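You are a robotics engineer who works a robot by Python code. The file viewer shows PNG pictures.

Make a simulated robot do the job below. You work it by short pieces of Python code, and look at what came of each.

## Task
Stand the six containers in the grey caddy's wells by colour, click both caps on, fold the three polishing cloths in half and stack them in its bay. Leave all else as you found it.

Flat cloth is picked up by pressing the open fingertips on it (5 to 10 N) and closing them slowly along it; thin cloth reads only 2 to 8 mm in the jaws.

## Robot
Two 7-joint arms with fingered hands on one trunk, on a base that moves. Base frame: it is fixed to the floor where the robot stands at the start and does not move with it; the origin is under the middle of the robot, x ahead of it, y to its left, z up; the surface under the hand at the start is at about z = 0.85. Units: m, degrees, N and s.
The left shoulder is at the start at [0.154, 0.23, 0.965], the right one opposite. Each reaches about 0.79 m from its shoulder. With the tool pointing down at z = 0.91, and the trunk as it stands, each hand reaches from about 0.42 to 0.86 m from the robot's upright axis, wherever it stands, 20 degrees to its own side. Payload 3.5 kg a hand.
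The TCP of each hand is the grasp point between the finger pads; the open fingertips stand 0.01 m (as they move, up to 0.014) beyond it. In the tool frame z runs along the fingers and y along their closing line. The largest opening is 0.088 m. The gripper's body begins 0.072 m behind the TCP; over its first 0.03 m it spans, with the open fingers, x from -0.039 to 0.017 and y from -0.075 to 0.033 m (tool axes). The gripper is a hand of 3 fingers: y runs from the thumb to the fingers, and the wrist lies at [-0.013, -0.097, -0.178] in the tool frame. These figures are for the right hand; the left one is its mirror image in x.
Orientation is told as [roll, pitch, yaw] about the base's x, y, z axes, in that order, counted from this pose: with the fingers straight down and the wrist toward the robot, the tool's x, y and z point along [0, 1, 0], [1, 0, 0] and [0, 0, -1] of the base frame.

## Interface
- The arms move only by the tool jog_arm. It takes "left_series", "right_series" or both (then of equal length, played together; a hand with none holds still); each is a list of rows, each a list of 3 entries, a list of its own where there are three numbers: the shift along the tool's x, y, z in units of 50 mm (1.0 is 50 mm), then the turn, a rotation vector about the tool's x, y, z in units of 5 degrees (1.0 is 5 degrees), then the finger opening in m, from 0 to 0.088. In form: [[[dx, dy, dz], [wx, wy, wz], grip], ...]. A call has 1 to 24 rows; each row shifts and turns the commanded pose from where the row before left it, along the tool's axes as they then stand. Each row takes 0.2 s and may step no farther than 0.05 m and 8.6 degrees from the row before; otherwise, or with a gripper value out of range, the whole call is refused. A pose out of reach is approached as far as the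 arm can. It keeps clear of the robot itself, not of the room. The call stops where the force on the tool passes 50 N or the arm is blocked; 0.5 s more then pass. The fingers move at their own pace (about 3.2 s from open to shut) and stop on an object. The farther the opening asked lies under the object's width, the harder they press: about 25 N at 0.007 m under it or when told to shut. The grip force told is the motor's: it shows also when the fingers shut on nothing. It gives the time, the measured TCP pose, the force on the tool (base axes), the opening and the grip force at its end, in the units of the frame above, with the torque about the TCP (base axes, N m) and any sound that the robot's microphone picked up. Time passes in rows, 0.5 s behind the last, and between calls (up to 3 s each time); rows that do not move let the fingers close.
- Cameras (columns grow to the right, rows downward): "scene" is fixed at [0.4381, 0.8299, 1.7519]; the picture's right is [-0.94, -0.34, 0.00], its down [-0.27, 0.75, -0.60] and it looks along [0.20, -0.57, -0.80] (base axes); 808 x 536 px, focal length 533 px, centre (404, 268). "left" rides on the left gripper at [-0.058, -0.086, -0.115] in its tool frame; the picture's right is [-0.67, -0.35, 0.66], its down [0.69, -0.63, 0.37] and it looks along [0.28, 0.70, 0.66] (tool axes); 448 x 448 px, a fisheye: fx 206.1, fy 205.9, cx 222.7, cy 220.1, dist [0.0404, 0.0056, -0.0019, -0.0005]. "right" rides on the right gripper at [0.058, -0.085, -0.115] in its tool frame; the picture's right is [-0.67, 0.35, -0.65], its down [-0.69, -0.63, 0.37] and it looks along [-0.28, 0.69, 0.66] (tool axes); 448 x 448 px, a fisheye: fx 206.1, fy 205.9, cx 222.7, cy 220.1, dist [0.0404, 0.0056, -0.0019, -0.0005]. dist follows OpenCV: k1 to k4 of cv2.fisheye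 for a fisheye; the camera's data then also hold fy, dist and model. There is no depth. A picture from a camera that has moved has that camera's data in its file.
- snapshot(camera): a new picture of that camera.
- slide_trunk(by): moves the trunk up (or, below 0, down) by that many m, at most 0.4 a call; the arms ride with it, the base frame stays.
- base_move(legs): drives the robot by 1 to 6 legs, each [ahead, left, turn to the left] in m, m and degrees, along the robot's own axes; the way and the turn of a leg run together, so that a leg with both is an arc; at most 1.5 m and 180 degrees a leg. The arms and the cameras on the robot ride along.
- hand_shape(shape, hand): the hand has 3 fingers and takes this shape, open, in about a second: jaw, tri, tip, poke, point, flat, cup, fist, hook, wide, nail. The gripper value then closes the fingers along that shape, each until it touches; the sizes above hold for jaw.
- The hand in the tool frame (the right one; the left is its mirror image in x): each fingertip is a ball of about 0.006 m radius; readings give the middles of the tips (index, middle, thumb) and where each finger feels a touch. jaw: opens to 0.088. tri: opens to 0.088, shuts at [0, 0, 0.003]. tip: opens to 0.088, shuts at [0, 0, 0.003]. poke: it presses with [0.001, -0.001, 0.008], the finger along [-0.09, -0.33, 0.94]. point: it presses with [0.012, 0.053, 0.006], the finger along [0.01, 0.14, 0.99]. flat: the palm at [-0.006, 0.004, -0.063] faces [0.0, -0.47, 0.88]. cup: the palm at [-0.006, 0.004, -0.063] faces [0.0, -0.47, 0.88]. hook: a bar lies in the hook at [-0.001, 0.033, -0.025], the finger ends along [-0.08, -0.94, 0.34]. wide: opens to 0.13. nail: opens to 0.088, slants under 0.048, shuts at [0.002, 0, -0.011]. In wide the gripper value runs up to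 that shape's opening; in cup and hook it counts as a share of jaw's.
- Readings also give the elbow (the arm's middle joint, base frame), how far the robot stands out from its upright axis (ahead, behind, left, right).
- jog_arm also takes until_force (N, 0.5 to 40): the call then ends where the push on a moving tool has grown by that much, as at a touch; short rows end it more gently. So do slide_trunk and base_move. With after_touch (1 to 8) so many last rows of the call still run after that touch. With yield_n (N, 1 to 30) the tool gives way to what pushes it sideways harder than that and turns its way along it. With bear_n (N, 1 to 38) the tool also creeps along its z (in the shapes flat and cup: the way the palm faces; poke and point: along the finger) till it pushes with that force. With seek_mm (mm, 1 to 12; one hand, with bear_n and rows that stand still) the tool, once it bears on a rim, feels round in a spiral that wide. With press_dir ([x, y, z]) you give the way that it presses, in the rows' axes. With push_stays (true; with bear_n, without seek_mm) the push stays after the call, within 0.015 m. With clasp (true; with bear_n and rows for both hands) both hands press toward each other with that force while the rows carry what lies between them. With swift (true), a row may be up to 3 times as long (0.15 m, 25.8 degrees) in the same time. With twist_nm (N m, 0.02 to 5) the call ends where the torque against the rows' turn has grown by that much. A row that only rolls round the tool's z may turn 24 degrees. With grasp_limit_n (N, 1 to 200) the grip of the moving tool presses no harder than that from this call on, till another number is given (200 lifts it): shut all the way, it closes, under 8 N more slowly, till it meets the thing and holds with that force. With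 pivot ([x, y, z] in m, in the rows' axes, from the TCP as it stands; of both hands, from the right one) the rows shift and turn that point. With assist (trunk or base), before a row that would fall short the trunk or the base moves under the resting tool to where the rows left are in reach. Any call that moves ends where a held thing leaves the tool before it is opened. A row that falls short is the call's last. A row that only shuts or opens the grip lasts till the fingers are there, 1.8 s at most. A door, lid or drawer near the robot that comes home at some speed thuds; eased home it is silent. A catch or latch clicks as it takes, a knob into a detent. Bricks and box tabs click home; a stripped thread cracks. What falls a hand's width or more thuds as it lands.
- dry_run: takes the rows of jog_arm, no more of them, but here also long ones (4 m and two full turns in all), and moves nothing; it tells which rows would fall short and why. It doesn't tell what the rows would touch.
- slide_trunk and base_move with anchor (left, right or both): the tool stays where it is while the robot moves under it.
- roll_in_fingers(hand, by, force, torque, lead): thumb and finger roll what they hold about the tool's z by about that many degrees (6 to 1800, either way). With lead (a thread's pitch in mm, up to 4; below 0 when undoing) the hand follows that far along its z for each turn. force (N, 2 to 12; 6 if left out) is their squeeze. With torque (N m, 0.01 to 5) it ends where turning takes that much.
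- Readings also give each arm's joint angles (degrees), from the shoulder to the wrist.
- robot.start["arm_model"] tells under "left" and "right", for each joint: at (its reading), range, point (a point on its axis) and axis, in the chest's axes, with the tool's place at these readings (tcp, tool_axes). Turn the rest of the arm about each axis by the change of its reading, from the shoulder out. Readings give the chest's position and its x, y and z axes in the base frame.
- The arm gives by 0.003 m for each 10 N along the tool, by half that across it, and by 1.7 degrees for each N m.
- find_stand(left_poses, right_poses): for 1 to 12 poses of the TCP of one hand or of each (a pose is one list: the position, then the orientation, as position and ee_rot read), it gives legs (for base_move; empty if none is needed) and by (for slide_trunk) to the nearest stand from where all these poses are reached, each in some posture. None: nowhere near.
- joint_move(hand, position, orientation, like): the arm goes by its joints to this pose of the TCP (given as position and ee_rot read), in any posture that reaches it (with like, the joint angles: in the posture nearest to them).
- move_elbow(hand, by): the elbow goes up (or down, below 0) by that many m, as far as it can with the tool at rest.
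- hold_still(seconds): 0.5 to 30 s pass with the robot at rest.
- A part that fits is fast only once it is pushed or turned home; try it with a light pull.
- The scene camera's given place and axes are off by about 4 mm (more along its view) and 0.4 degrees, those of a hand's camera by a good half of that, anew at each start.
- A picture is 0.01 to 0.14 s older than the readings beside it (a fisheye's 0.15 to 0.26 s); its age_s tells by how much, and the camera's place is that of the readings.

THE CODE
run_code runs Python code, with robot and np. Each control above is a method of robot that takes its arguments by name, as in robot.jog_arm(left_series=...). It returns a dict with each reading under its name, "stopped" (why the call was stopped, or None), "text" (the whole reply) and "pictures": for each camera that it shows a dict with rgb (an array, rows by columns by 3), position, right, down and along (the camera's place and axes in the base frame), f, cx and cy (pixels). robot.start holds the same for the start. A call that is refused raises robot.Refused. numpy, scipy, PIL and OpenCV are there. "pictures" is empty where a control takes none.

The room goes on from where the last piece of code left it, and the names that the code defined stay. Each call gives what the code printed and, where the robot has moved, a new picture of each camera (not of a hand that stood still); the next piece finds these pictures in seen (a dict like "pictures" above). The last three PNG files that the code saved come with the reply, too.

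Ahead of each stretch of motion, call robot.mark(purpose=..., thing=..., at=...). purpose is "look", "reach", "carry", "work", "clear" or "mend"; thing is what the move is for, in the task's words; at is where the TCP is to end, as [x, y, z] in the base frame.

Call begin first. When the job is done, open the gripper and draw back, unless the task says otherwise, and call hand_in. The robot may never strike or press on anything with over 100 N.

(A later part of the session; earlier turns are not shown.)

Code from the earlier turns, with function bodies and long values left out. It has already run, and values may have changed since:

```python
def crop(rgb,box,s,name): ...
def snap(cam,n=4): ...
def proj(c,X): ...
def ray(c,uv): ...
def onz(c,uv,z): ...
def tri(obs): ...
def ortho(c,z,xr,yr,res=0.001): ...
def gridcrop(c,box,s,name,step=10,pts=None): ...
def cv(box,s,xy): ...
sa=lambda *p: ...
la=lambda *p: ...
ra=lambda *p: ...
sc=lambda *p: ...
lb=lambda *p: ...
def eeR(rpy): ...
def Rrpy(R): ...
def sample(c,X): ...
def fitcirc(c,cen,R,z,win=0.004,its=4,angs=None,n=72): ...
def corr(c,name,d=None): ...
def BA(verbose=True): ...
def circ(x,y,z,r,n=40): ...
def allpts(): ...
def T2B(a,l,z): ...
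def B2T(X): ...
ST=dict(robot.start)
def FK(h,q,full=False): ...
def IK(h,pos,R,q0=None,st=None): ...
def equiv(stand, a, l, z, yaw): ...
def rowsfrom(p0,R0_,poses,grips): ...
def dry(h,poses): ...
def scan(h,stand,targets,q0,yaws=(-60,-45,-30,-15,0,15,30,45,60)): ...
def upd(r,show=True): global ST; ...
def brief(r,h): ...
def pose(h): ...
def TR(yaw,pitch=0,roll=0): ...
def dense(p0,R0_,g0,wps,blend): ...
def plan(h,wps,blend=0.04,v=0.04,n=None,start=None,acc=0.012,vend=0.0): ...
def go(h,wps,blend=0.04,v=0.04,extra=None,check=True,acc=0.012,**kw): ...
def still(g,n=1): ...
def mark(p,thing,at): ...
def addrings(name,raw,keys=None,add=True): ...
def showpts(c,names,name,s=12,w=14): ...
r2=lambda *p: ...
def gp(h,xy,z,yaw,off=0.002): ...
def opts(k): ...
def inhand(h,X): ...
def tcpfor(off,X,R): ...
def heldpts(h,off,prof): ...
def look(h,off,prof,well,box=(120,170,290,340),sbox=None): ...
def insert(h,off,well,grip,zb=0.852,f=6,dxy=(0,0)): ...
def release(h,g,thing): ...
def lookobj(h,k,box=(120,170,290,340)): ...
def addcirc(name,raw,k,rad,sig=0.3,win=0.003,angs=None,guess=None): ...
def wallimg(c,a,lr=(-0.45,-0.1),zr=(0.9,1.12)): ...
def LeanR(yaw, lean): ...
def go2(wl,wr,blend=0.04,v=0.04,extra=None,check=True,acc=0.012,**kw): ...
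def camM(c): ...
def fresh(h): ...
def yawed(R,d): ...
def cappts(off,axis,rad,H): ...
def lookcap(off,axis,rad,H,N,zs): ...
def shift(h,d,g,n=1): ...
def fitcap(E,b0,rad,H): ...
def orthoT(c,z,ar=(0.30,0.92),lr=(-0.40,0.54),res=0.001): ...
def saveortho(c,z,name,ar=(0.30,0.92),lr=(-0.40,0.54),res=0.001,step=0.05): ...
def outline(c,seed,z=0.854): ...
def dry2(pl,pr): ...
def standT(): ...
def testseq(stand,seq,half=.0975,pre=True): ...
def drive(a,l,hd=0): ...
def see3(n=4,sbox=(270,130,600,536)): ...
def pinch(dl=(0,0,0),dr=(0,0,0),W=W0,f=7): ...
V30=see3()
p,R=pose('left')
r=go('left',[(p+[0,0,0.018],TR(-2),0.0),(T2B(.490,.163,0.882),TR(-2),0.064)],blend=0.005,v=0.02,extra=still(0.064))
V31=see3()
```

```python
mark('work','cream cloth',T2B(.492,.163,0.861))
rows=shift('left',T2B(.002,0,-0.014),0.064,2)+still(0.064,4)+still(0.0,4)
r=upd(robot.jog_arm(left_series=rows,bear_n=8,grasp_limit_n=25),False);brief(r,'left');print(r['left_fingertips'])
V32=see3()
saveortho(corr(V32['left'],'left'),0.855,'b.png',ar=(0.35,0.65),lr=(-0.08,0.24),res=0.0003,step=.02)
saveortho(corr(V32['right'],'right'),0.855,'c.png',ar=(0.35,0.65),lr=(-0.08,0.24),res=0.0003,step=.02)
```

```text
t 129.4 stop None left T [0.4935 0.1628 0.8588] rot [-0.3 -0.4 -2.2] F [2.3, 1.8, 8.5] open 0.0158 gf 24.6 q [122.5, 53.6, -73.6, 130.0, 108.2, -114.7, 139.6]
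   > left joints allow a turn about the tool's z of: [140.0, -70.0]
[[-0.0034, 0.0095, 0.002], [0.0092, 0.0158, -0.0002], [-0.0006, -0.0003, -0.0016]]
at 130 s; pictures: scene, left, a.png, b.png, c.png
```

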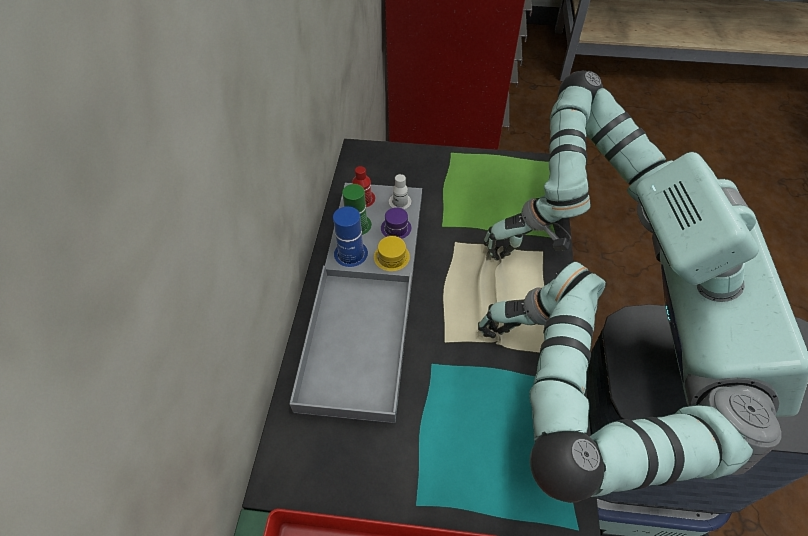

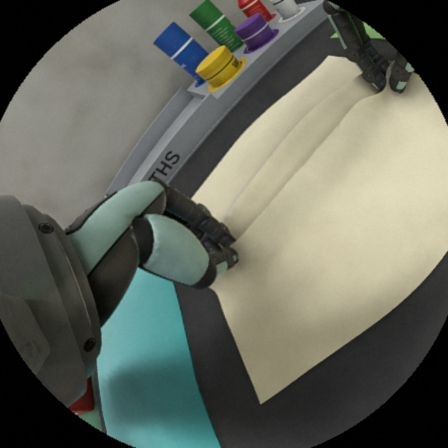

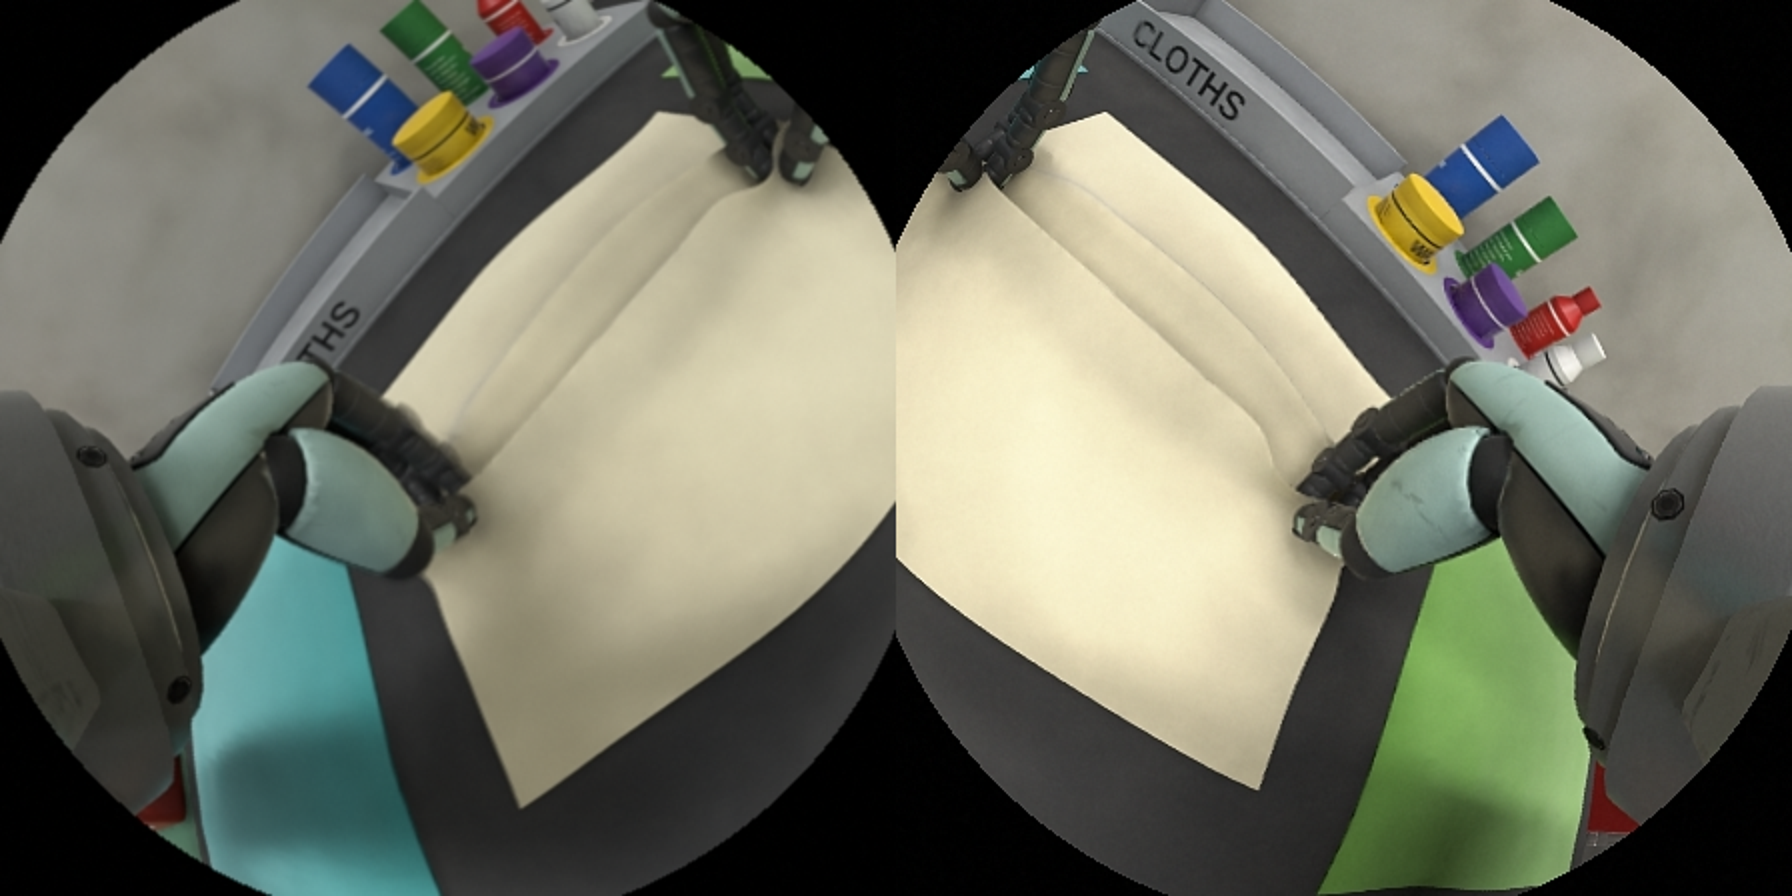

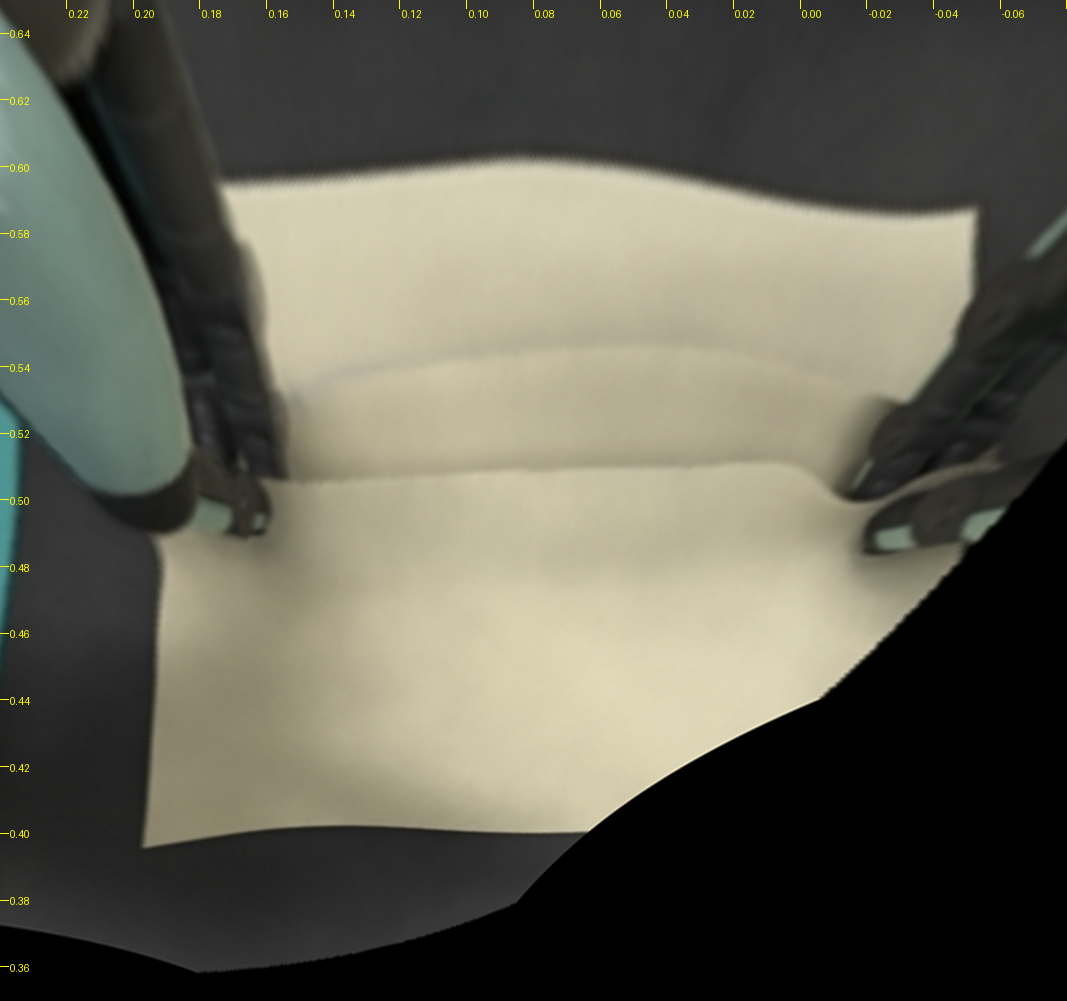

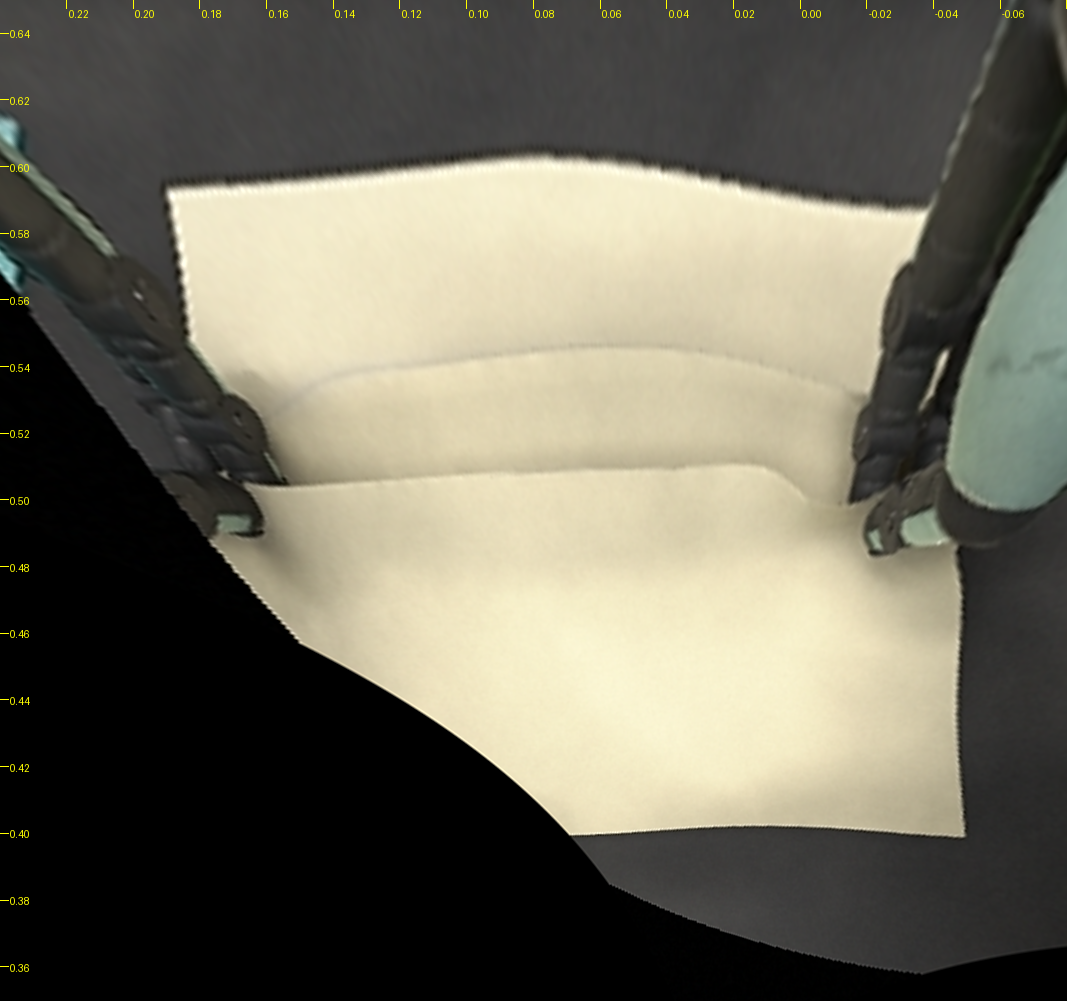

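```python
def both(a,l,z,lean,half,g=0.0,yaw=0,dz=0):
    c,s=np.cos(np.radians(yaw)),np.sin(np.radians(yaw))
    return (T2B(a-half*s,l+half*c,z+dz),LeanR(yaw,lean),g),(T2B(a+half*s,l-half*c,z-dz),LeanR(yaw,lean),g)
def gob(seq,half,**kw):
    W=[both(*s_[:4],half,*s_[4:]) for s_ in seq]
    return go2([w[0] for w in W],[w[1] for w in W],**kw)
pl_,pr_=B2T(pose('left')[0]),B2T(pose('right')[0]);half=np.linalg.norm((pl_-pr_)[:2])/2-0.0005;cen=(pl_+pr_)/2;print(half,cen)
mark('carry','cream cloth',T2B(.715,.209+half,.88))
r=gob([(cen[0],cen[1],0.98,0,0.0,-1),(.56,.15,1.025,0,0.0,0)],half,blend=0.04,v=0.025,acc=0.006)
V33=see3()
```

```text
0.09339202575298929 [0.4927 0.0689 0.8594]
t 133.0 stop stopped in row 13 (left hand): the held thing left the tool; the commanded pose is now the measured one left T [0.5597 0.2431 1.0204] rot [0.  0.7 0.3] F [0.3, -1.4, -0.9] open 0.0003 gf 24.5 q [132.8, 66.4, -63.9, 107.5, 128.5, -121.5, 112.7]
   > left joints allow a turn about the tool's z of: [100.0, -70.0]
   > right joints allow a turn about the tool's z of: [110.0, -30.0]
   > stopped in row 13 (left hand): the held thing left the tool; the commanded pose is now the measured one
t 133.0 stop stopped in row 13 (left hand): the held thing left the tool; the commanded pose is now the measured one right T [0.5599 0.0567 1.0246] rot [-0.1 -0.2 -0. ] F [2.1, -1.8, -1.2] open 0.0033 gf 25.4 q [144.5, 60.9, -77.9, 104.0, -125.4, 110.6, -141.2]
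   > left joints allow a turn about the tool's z of: [100.0, -70.0]
   > right joints allow a turn about the tool's z of: [110.0, -30.0]
   > stopped in row 13 (left hand): the held thing left the tool; the commanded pose is now the measured one
   rows 13 err [-0.0002 -0.0004 -0.0046] [-0.0001  0.0001 -0.0004]
at 134 s; pictures: scene, right, left, a.png, b.png
```

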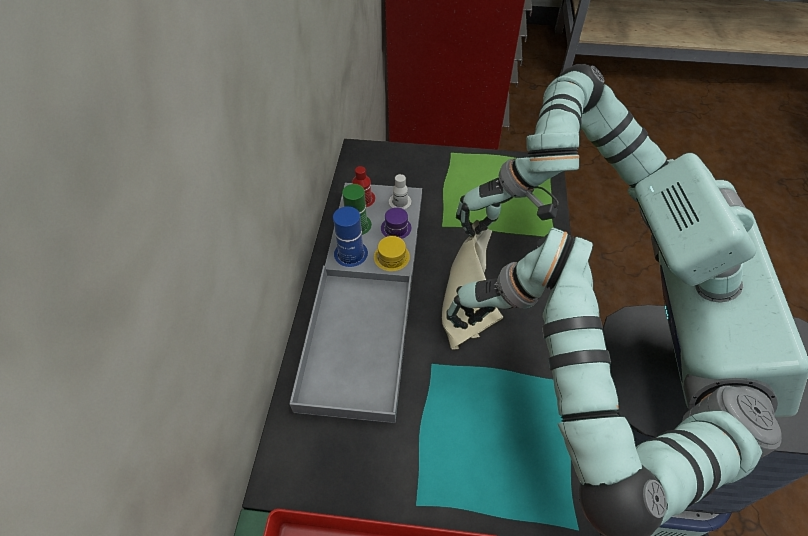

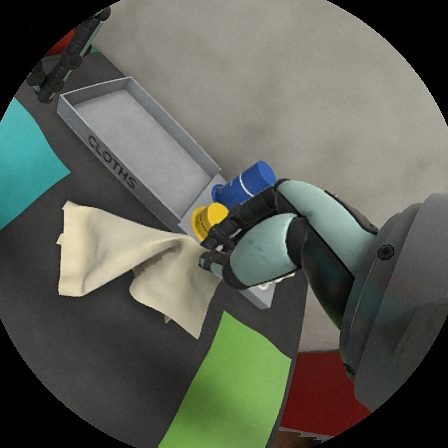

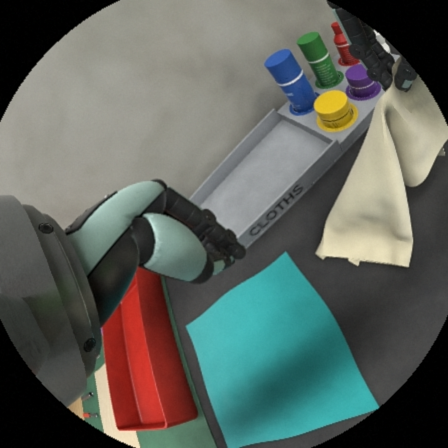

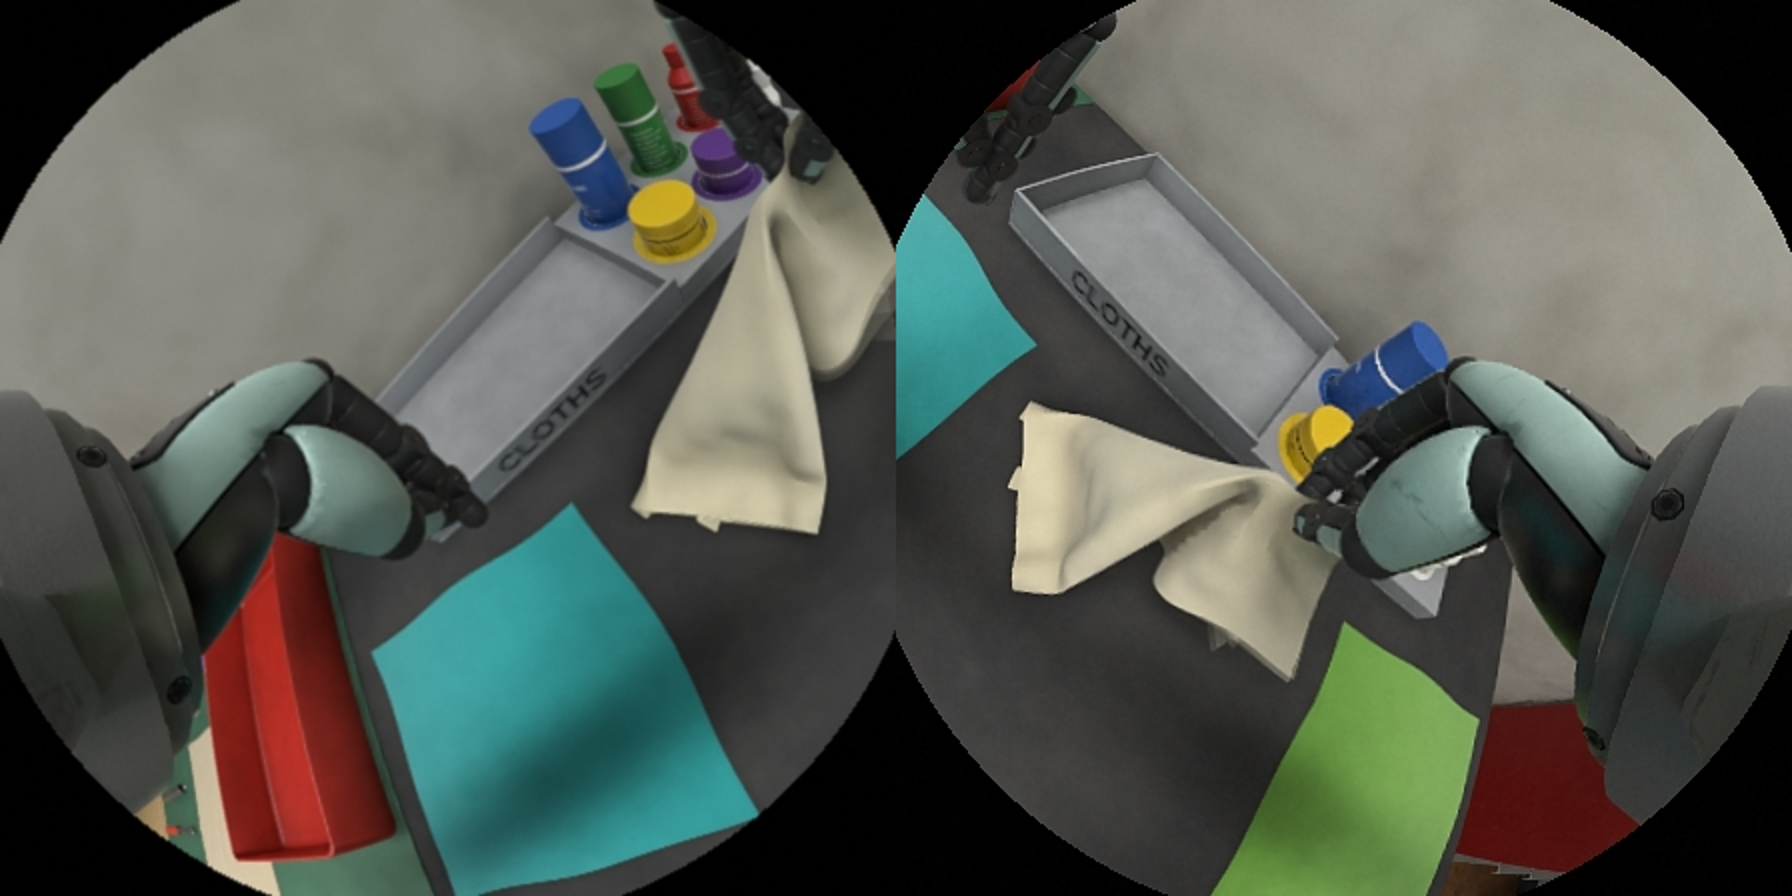

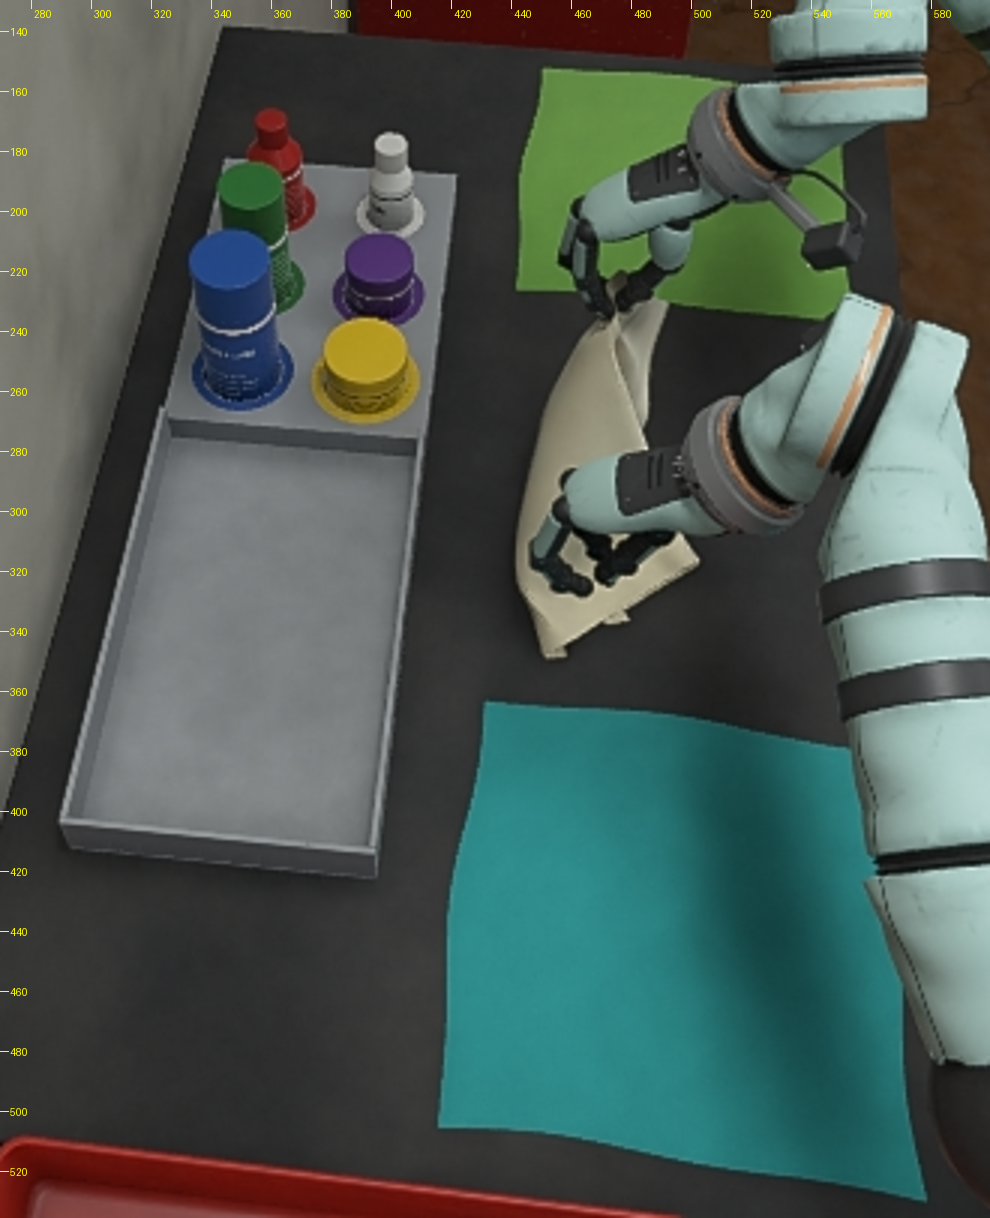

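```python
print(ST['left_fingertips'],ST['right_fingertips'])
V33=see3(8)
gridcrop(V33['left'],(300,70,448,280),6,'a.png')
gridcrop(V33['right'],(45,185,235,350),6,'b.png')
gridcrop(V33['scene'],(425,210,525,360),8,'c.png')
```

```text
[[-0.0033, -0.003, 0.0009], [0.0102, 0.0089, 0.0014], [0.0021, 0.0052, -0.0018]] [[0.0061, 0.0059, 0.002], [-0.0096, 0.0058, 0.0018], [0.0011, -0.0031, 0.0001]]
at 135 s; pictures: a.png, b.png, c.png
```

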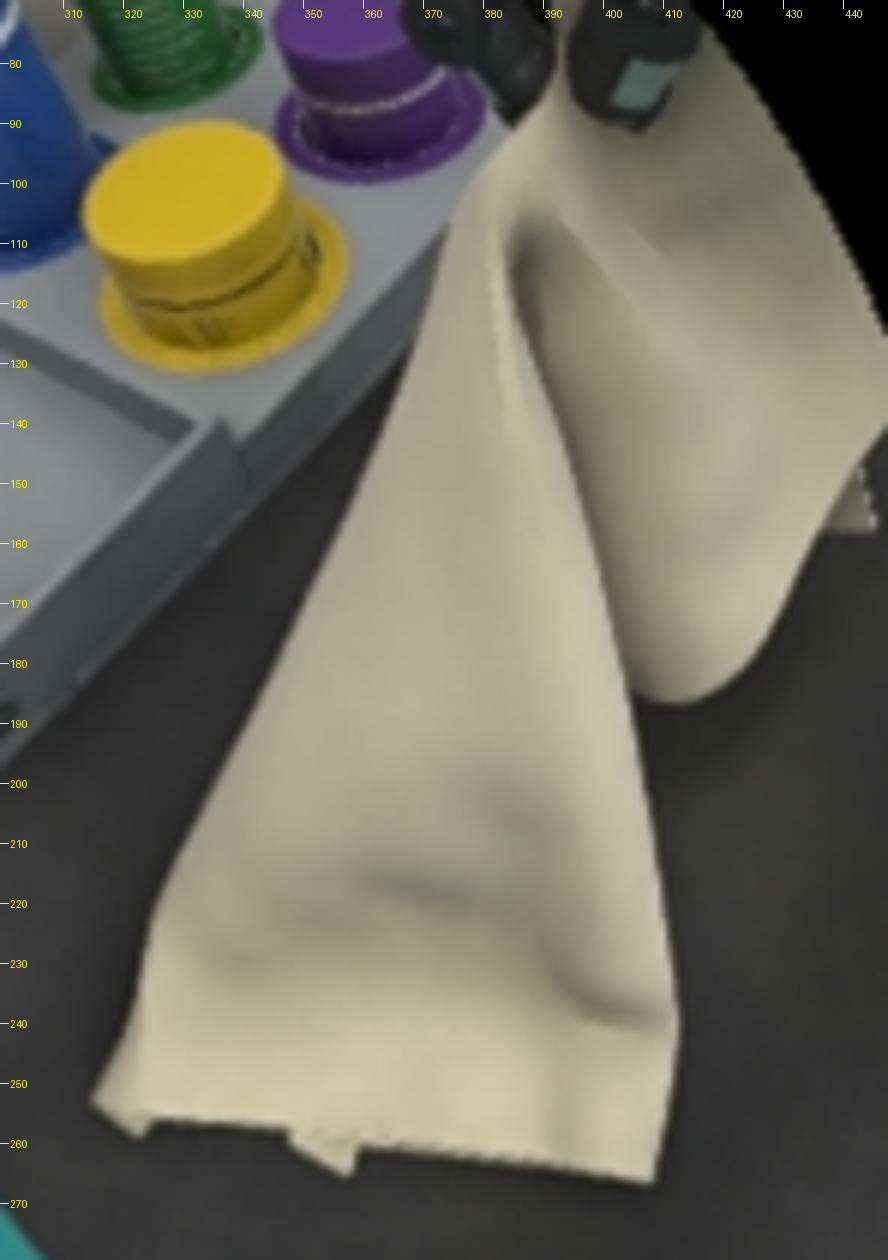

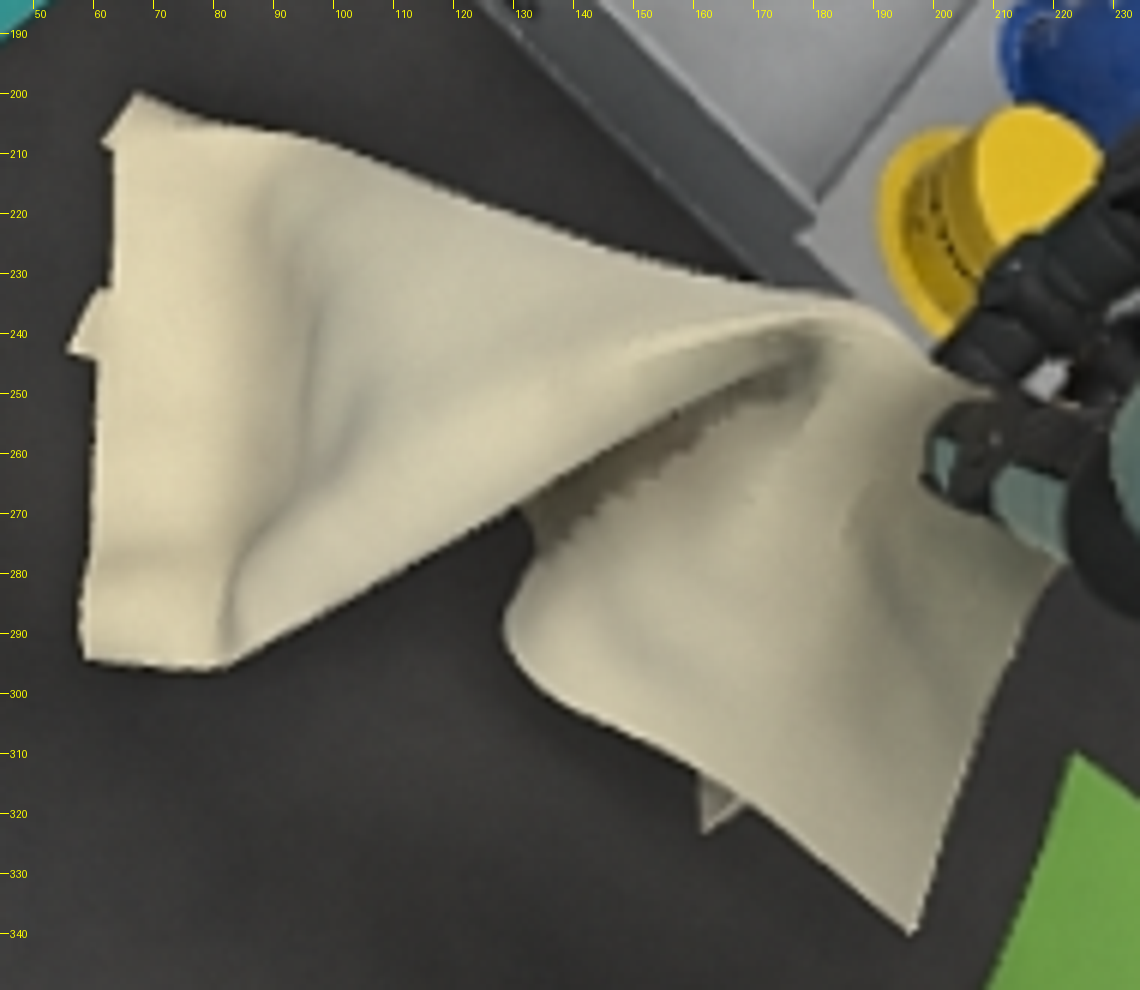

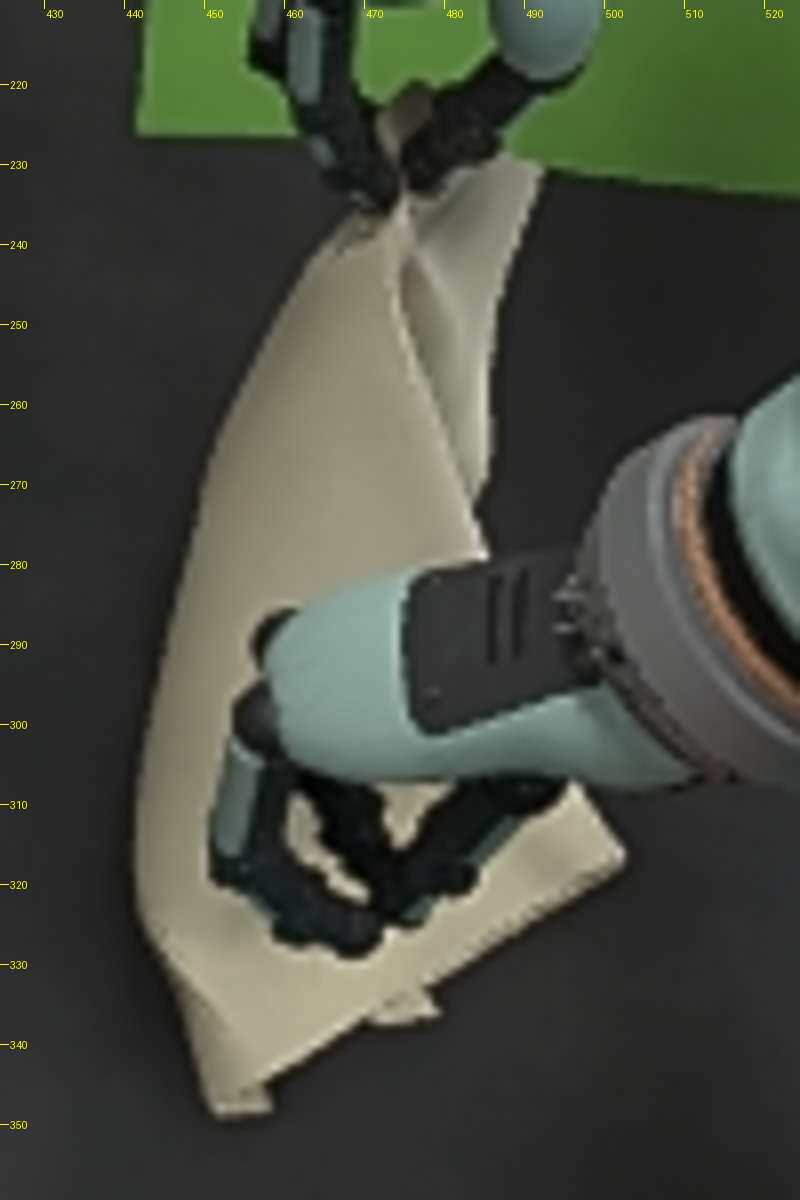

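```python
lc,rc,s=corr(V33['left'],'left'),corr(V33['right'],'right'),corr(V33['scene'],'scene')
fl=lambda p:(lc,cv((300,70),6,p));fr=lambda p:(rc,cv((45,185),6,p));fs=lambda p:(s,cv((425,210),8,p))
Q={'A':[fl((656,1183)),fr((85,660)),fs((626,853))],'B':[fl((91,1100)),fr((137,92)),fs((214,1116))],'C':[fl((140,1138)),fr((102,143)),fs((272,1112))],
'D':[fl((350,1176)),fr((68,350)),fs((441,1013))],'E':[fl((290,1145)),fr((97,290)),fs((372,1020))],'F':[fr((912,935)),fs((545,170))],'G':[fr((705,832)),fl((877,528))],
'bendA':[fl((678,1025)),fr((225,668))],'bendB':[fl((152,920)),fr((300,135)),fs((140,920))],'loop':[fl((680,703)),fr((505,630))]}
for k,v in Q.items():
    X,e=tri(v);print(k,B2T(X),e)
print(B2T(pose('right')[0]),B2T(pose('left')[0]))
```

```text
A [0.4856 0.1273 0.8585] [array([-0.3, -0.3]), array([ 0.5, -0.3]), array([0.6, 0.2])]
B [0.5838 0.2072 0.8549] [array([-0.1,  0.6]), array([0. , 0.1]), array([-0.3, -0.3])]
C [0.5698 0.2037 0.8526] [array([-0.1,  0.3]), array([0.1, 0.1]), array([-0.1, -0.1])]
D [0.5307 0.1735 0.8538] [array([-0.2,  0.4]), array([0.1, 0.2]), array([-0.1, -0.1])]
E [0.5456 0.1784 0.8541] [array([-0.2, -0.4]), array([ 0.6, -0.2]), array([0.7, 0.4])]
F [ 0.52   -0.0061  0.9563] [array([-0.1,  0. ]), array([-0., -0.])]
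G [0.5258 0.0179 0.9137] [array([ 0.2, -0.2]), array([0.2, 0.2])]
bendA [0.5024 0.1048 0.8691] [array([0.5, 0.5]), array([ 0.4, -0.5])]
bendB [0.6014 0.1683 0.8712] [array([-0.3, -0.5]), array([ 1.9, -0.3]), array([1.4, 1.2])]
loop [0.5367 0.0698 0.9064] [array([0.4, 0.3]), array([ 0.3, -0.4])]
[0.5599 0.0567 1.0246] [0.5597 0.2431 1.0204]
at 135 s; pictures: none, as the robot has not moved
```

```python
mark('mend','cream cloth',T2B(.485,-.012,.925))
r=go2([(T2B(.56,.243,1.0),TR(0),0.05)],[(T2B(.595,.005,.972),TR(0),0.0),(T2B(.54,-.006,.945),TR(0),0.0),(T2B(.485,-.012,.928),TR(0),0.0)],blend=0.015,v=0.02,acc=0.006)
V34=see3()
saveortho(corr(V34['scene'],'scene'),0.855,'c.png',ar=(0.33,0.68),lr=(-0.12,0.26),res=0.0004,step=.02)
```

```text
t 137.8 stop None left T [0.5597 0.2427 1.0002] rot [0.1 0.2 0.3] F [-0.9, -0.6, -0.5] open 0.0498 gf 0.1 q [130.2, 67.0, -63.9, 110.8, 125.2, -119.3, 113.4]
   > left joints allow a turn about the tool's z of: [100.0, -70.0]
   > right joints allow a turn about the tool's z of: [330.0, -40.0]
t 137.8 stop None right T [ 0.4849 -0.0131  0.9276] rot [ 0.  0. -0.] F [1.2, 0.8, -1.9] open 0.0033 gf 25.3 q [134.0, 79.2, -75.1, 135.6, -127.4, 105.7, -126.2]
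   > left joints allow a turn about the tool's z of: [100.0, -70.0]
   > right joints allow a turn about the tool's z of: [330.0, -40.0]
   rows 13 err [-0.0002 -0.0004  0.0002] [ 0.0001 -0.0011 -0.0004]
at 138 s; pictures: scene, right, left, a.png, b.png, c.png
```

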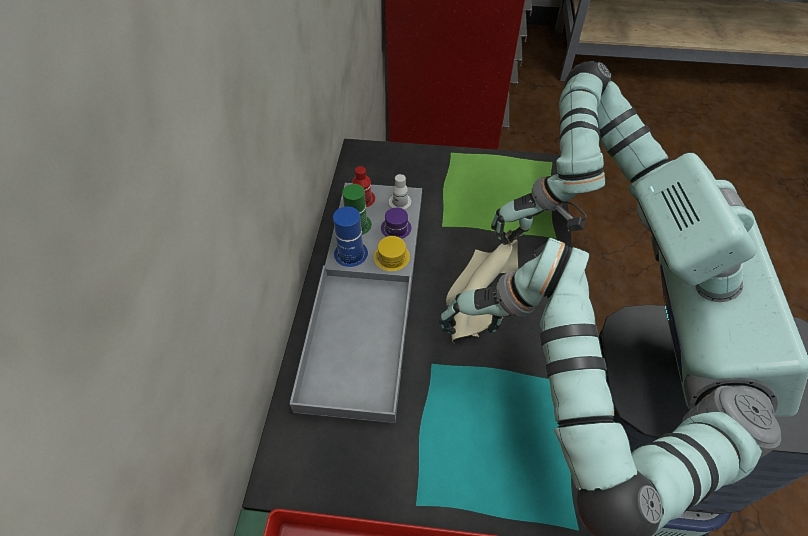

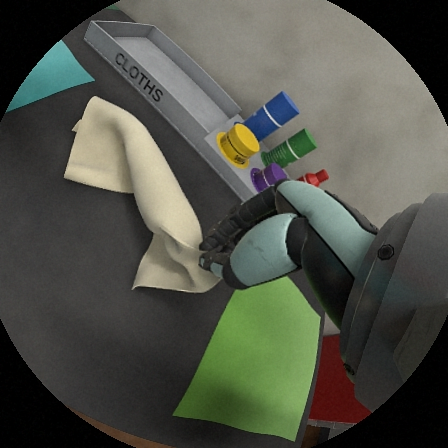

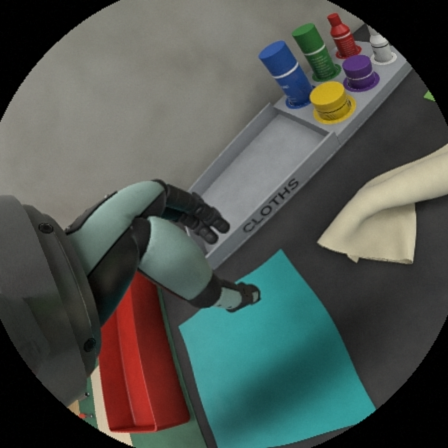

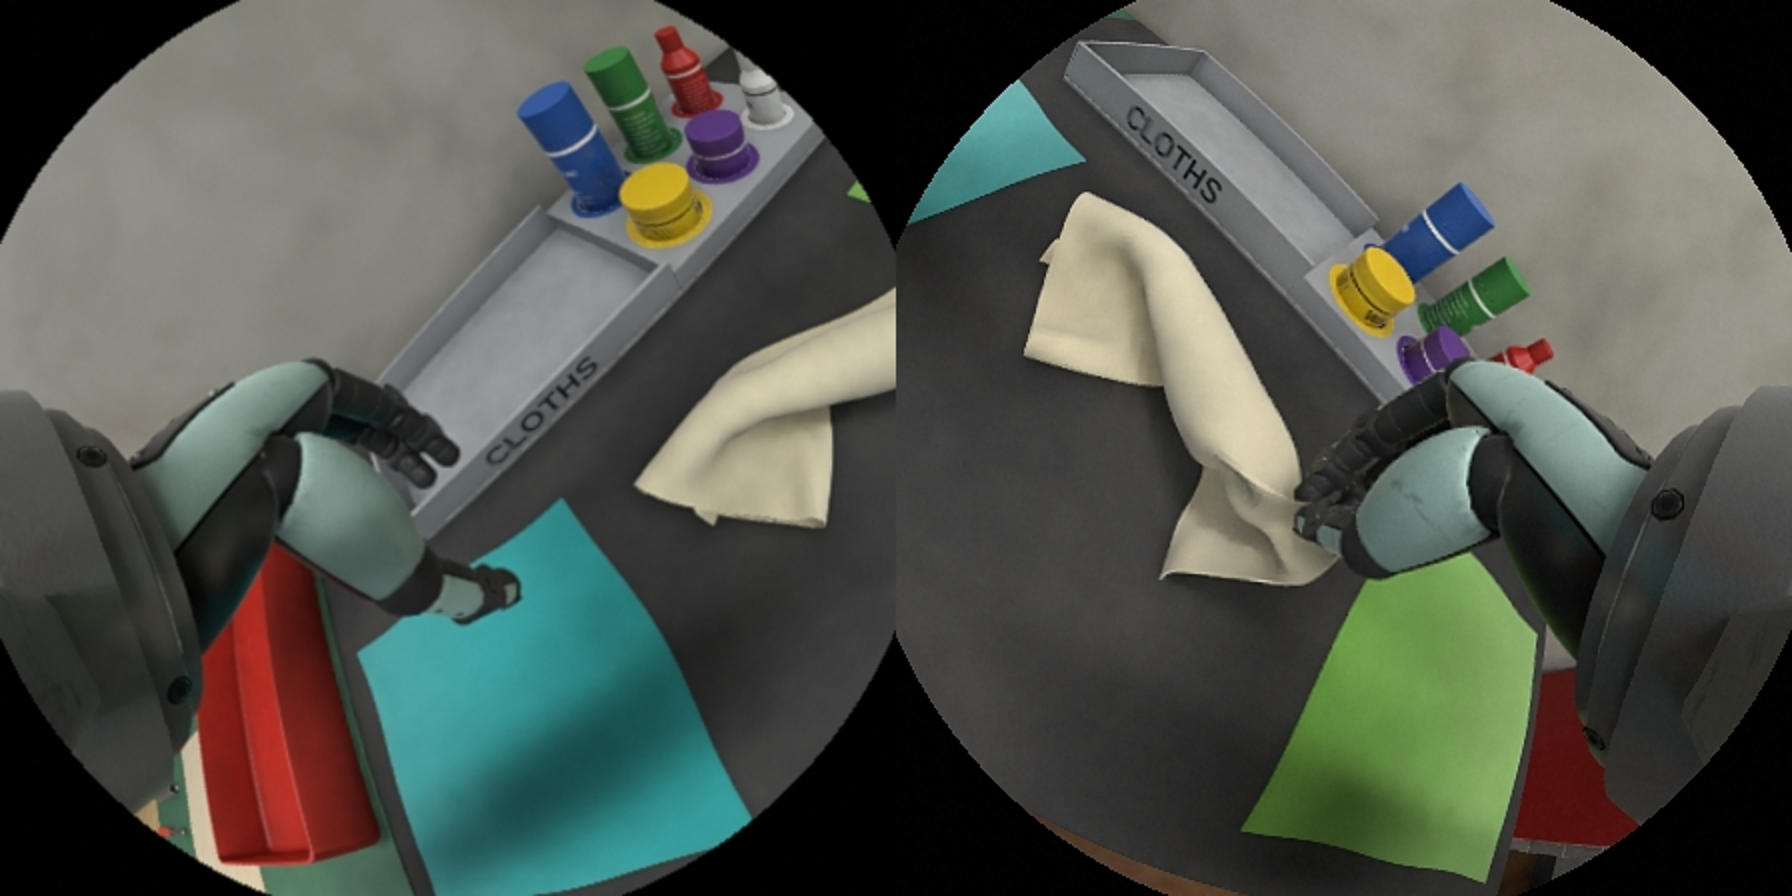

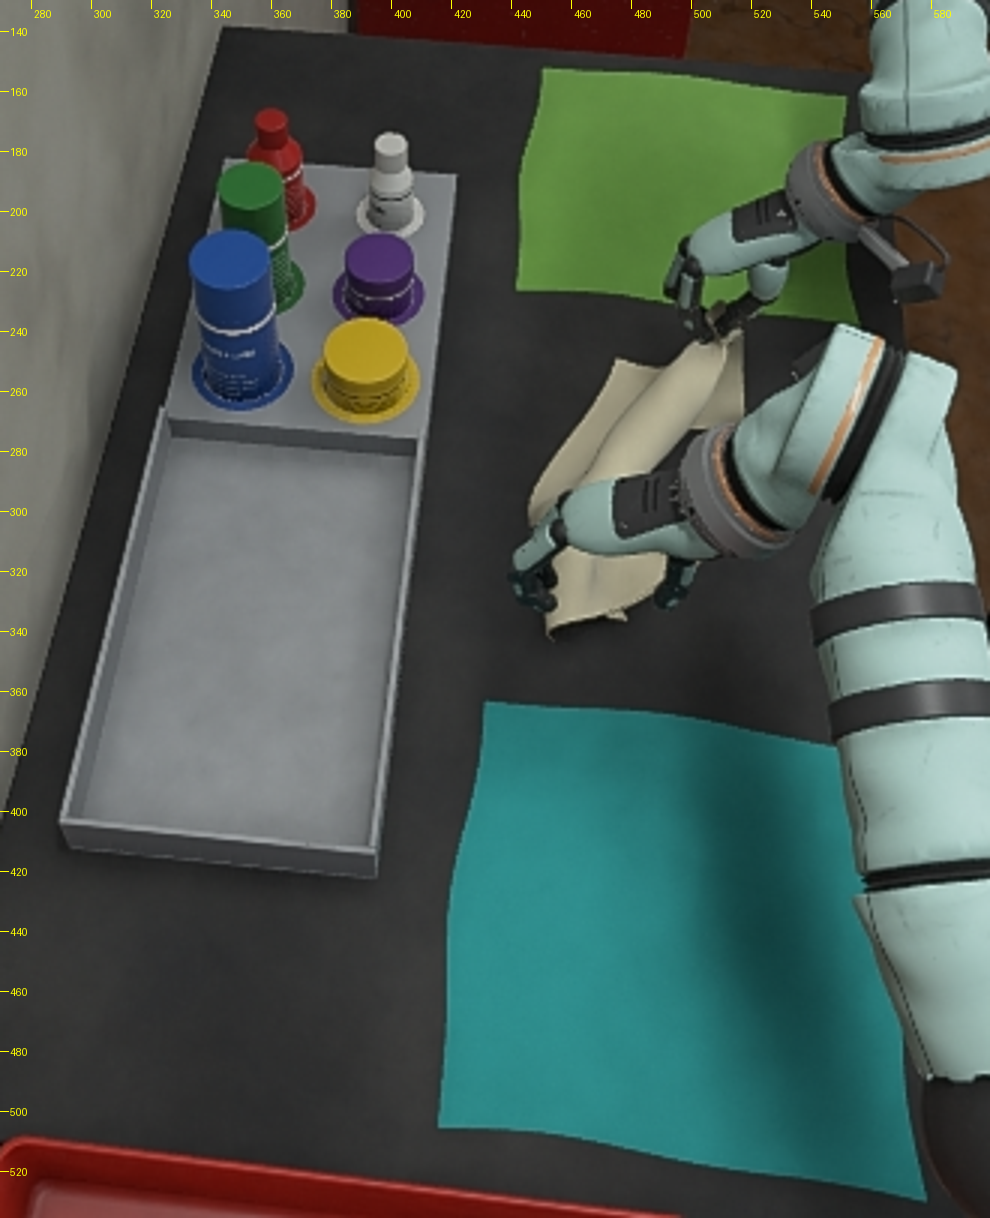

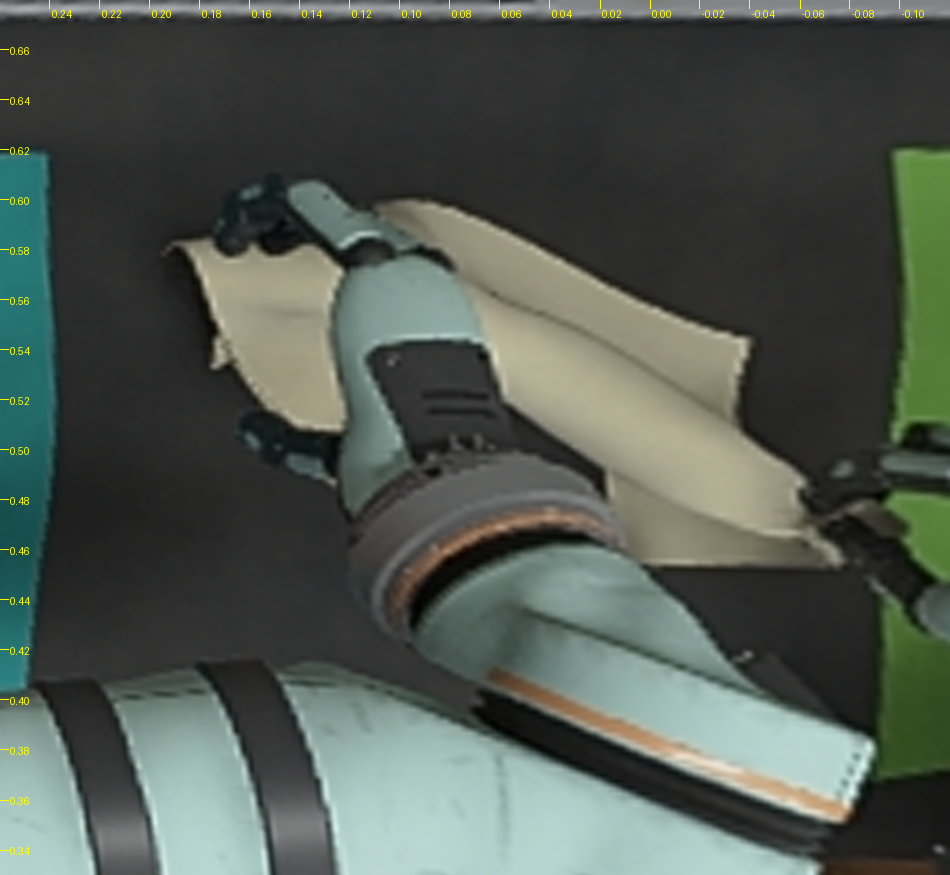

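```python
r=go('right',[(T2B(.458,-.022,.888),TR(0),0.0)],v=0.02,acc=0.006,extra=still(0.04))
r=go('right',[(T2B(.458,-.022,.925),TR(0),0.05),(T2B(.515,-.012,.935),TR(0),0.05)],blend=0.02,v=0.03)
V35=see3(6)
saveortho(corr(V35['right'],'right'),0.855,'b.png',ar=(0.38,0.66),lr=(-0.10,0.24),res=0.0003,step=.02)
saveortho(corr(V35['scene'],'scene'),0.855,'c.png',ar=(0.38,0.66),lr=(-0.10,0.24),res=0.0003,step=.02)
```

```text
t 140.1 stop None right T [ 0.4582 -0.0217  0.8883] rot [ 0.  0. -0.] F [-0.7, -0.5, -0.1] open 0.0403 gf 0.0 q [112.0, 77.2, -54.3, 144.4, -140.1, 119.5, -128.4]
   > right joints allow a turn about the tool's z of: [330.0, -40.0]
   rows 7 err [0.0001 0.0003 0.0003]
t 141.8 stop None right T [ 0.5145 -0.0119  0.9351] rot [ 0.  0. -0.] F [-0.1, -1.7, -1.5] open 0.0485 gf 0.1 q [118.2, 73.7, -57.3, 128.9, -138.5, 118.5, -138.8]
   > right joints allow a turn about the tool's z of: [330.0, -40.0]
   rows 6 err [-0.0005 -0.      0.0001]
at 142 s; pictures: scene, right, a.png, b.png, c.png
```

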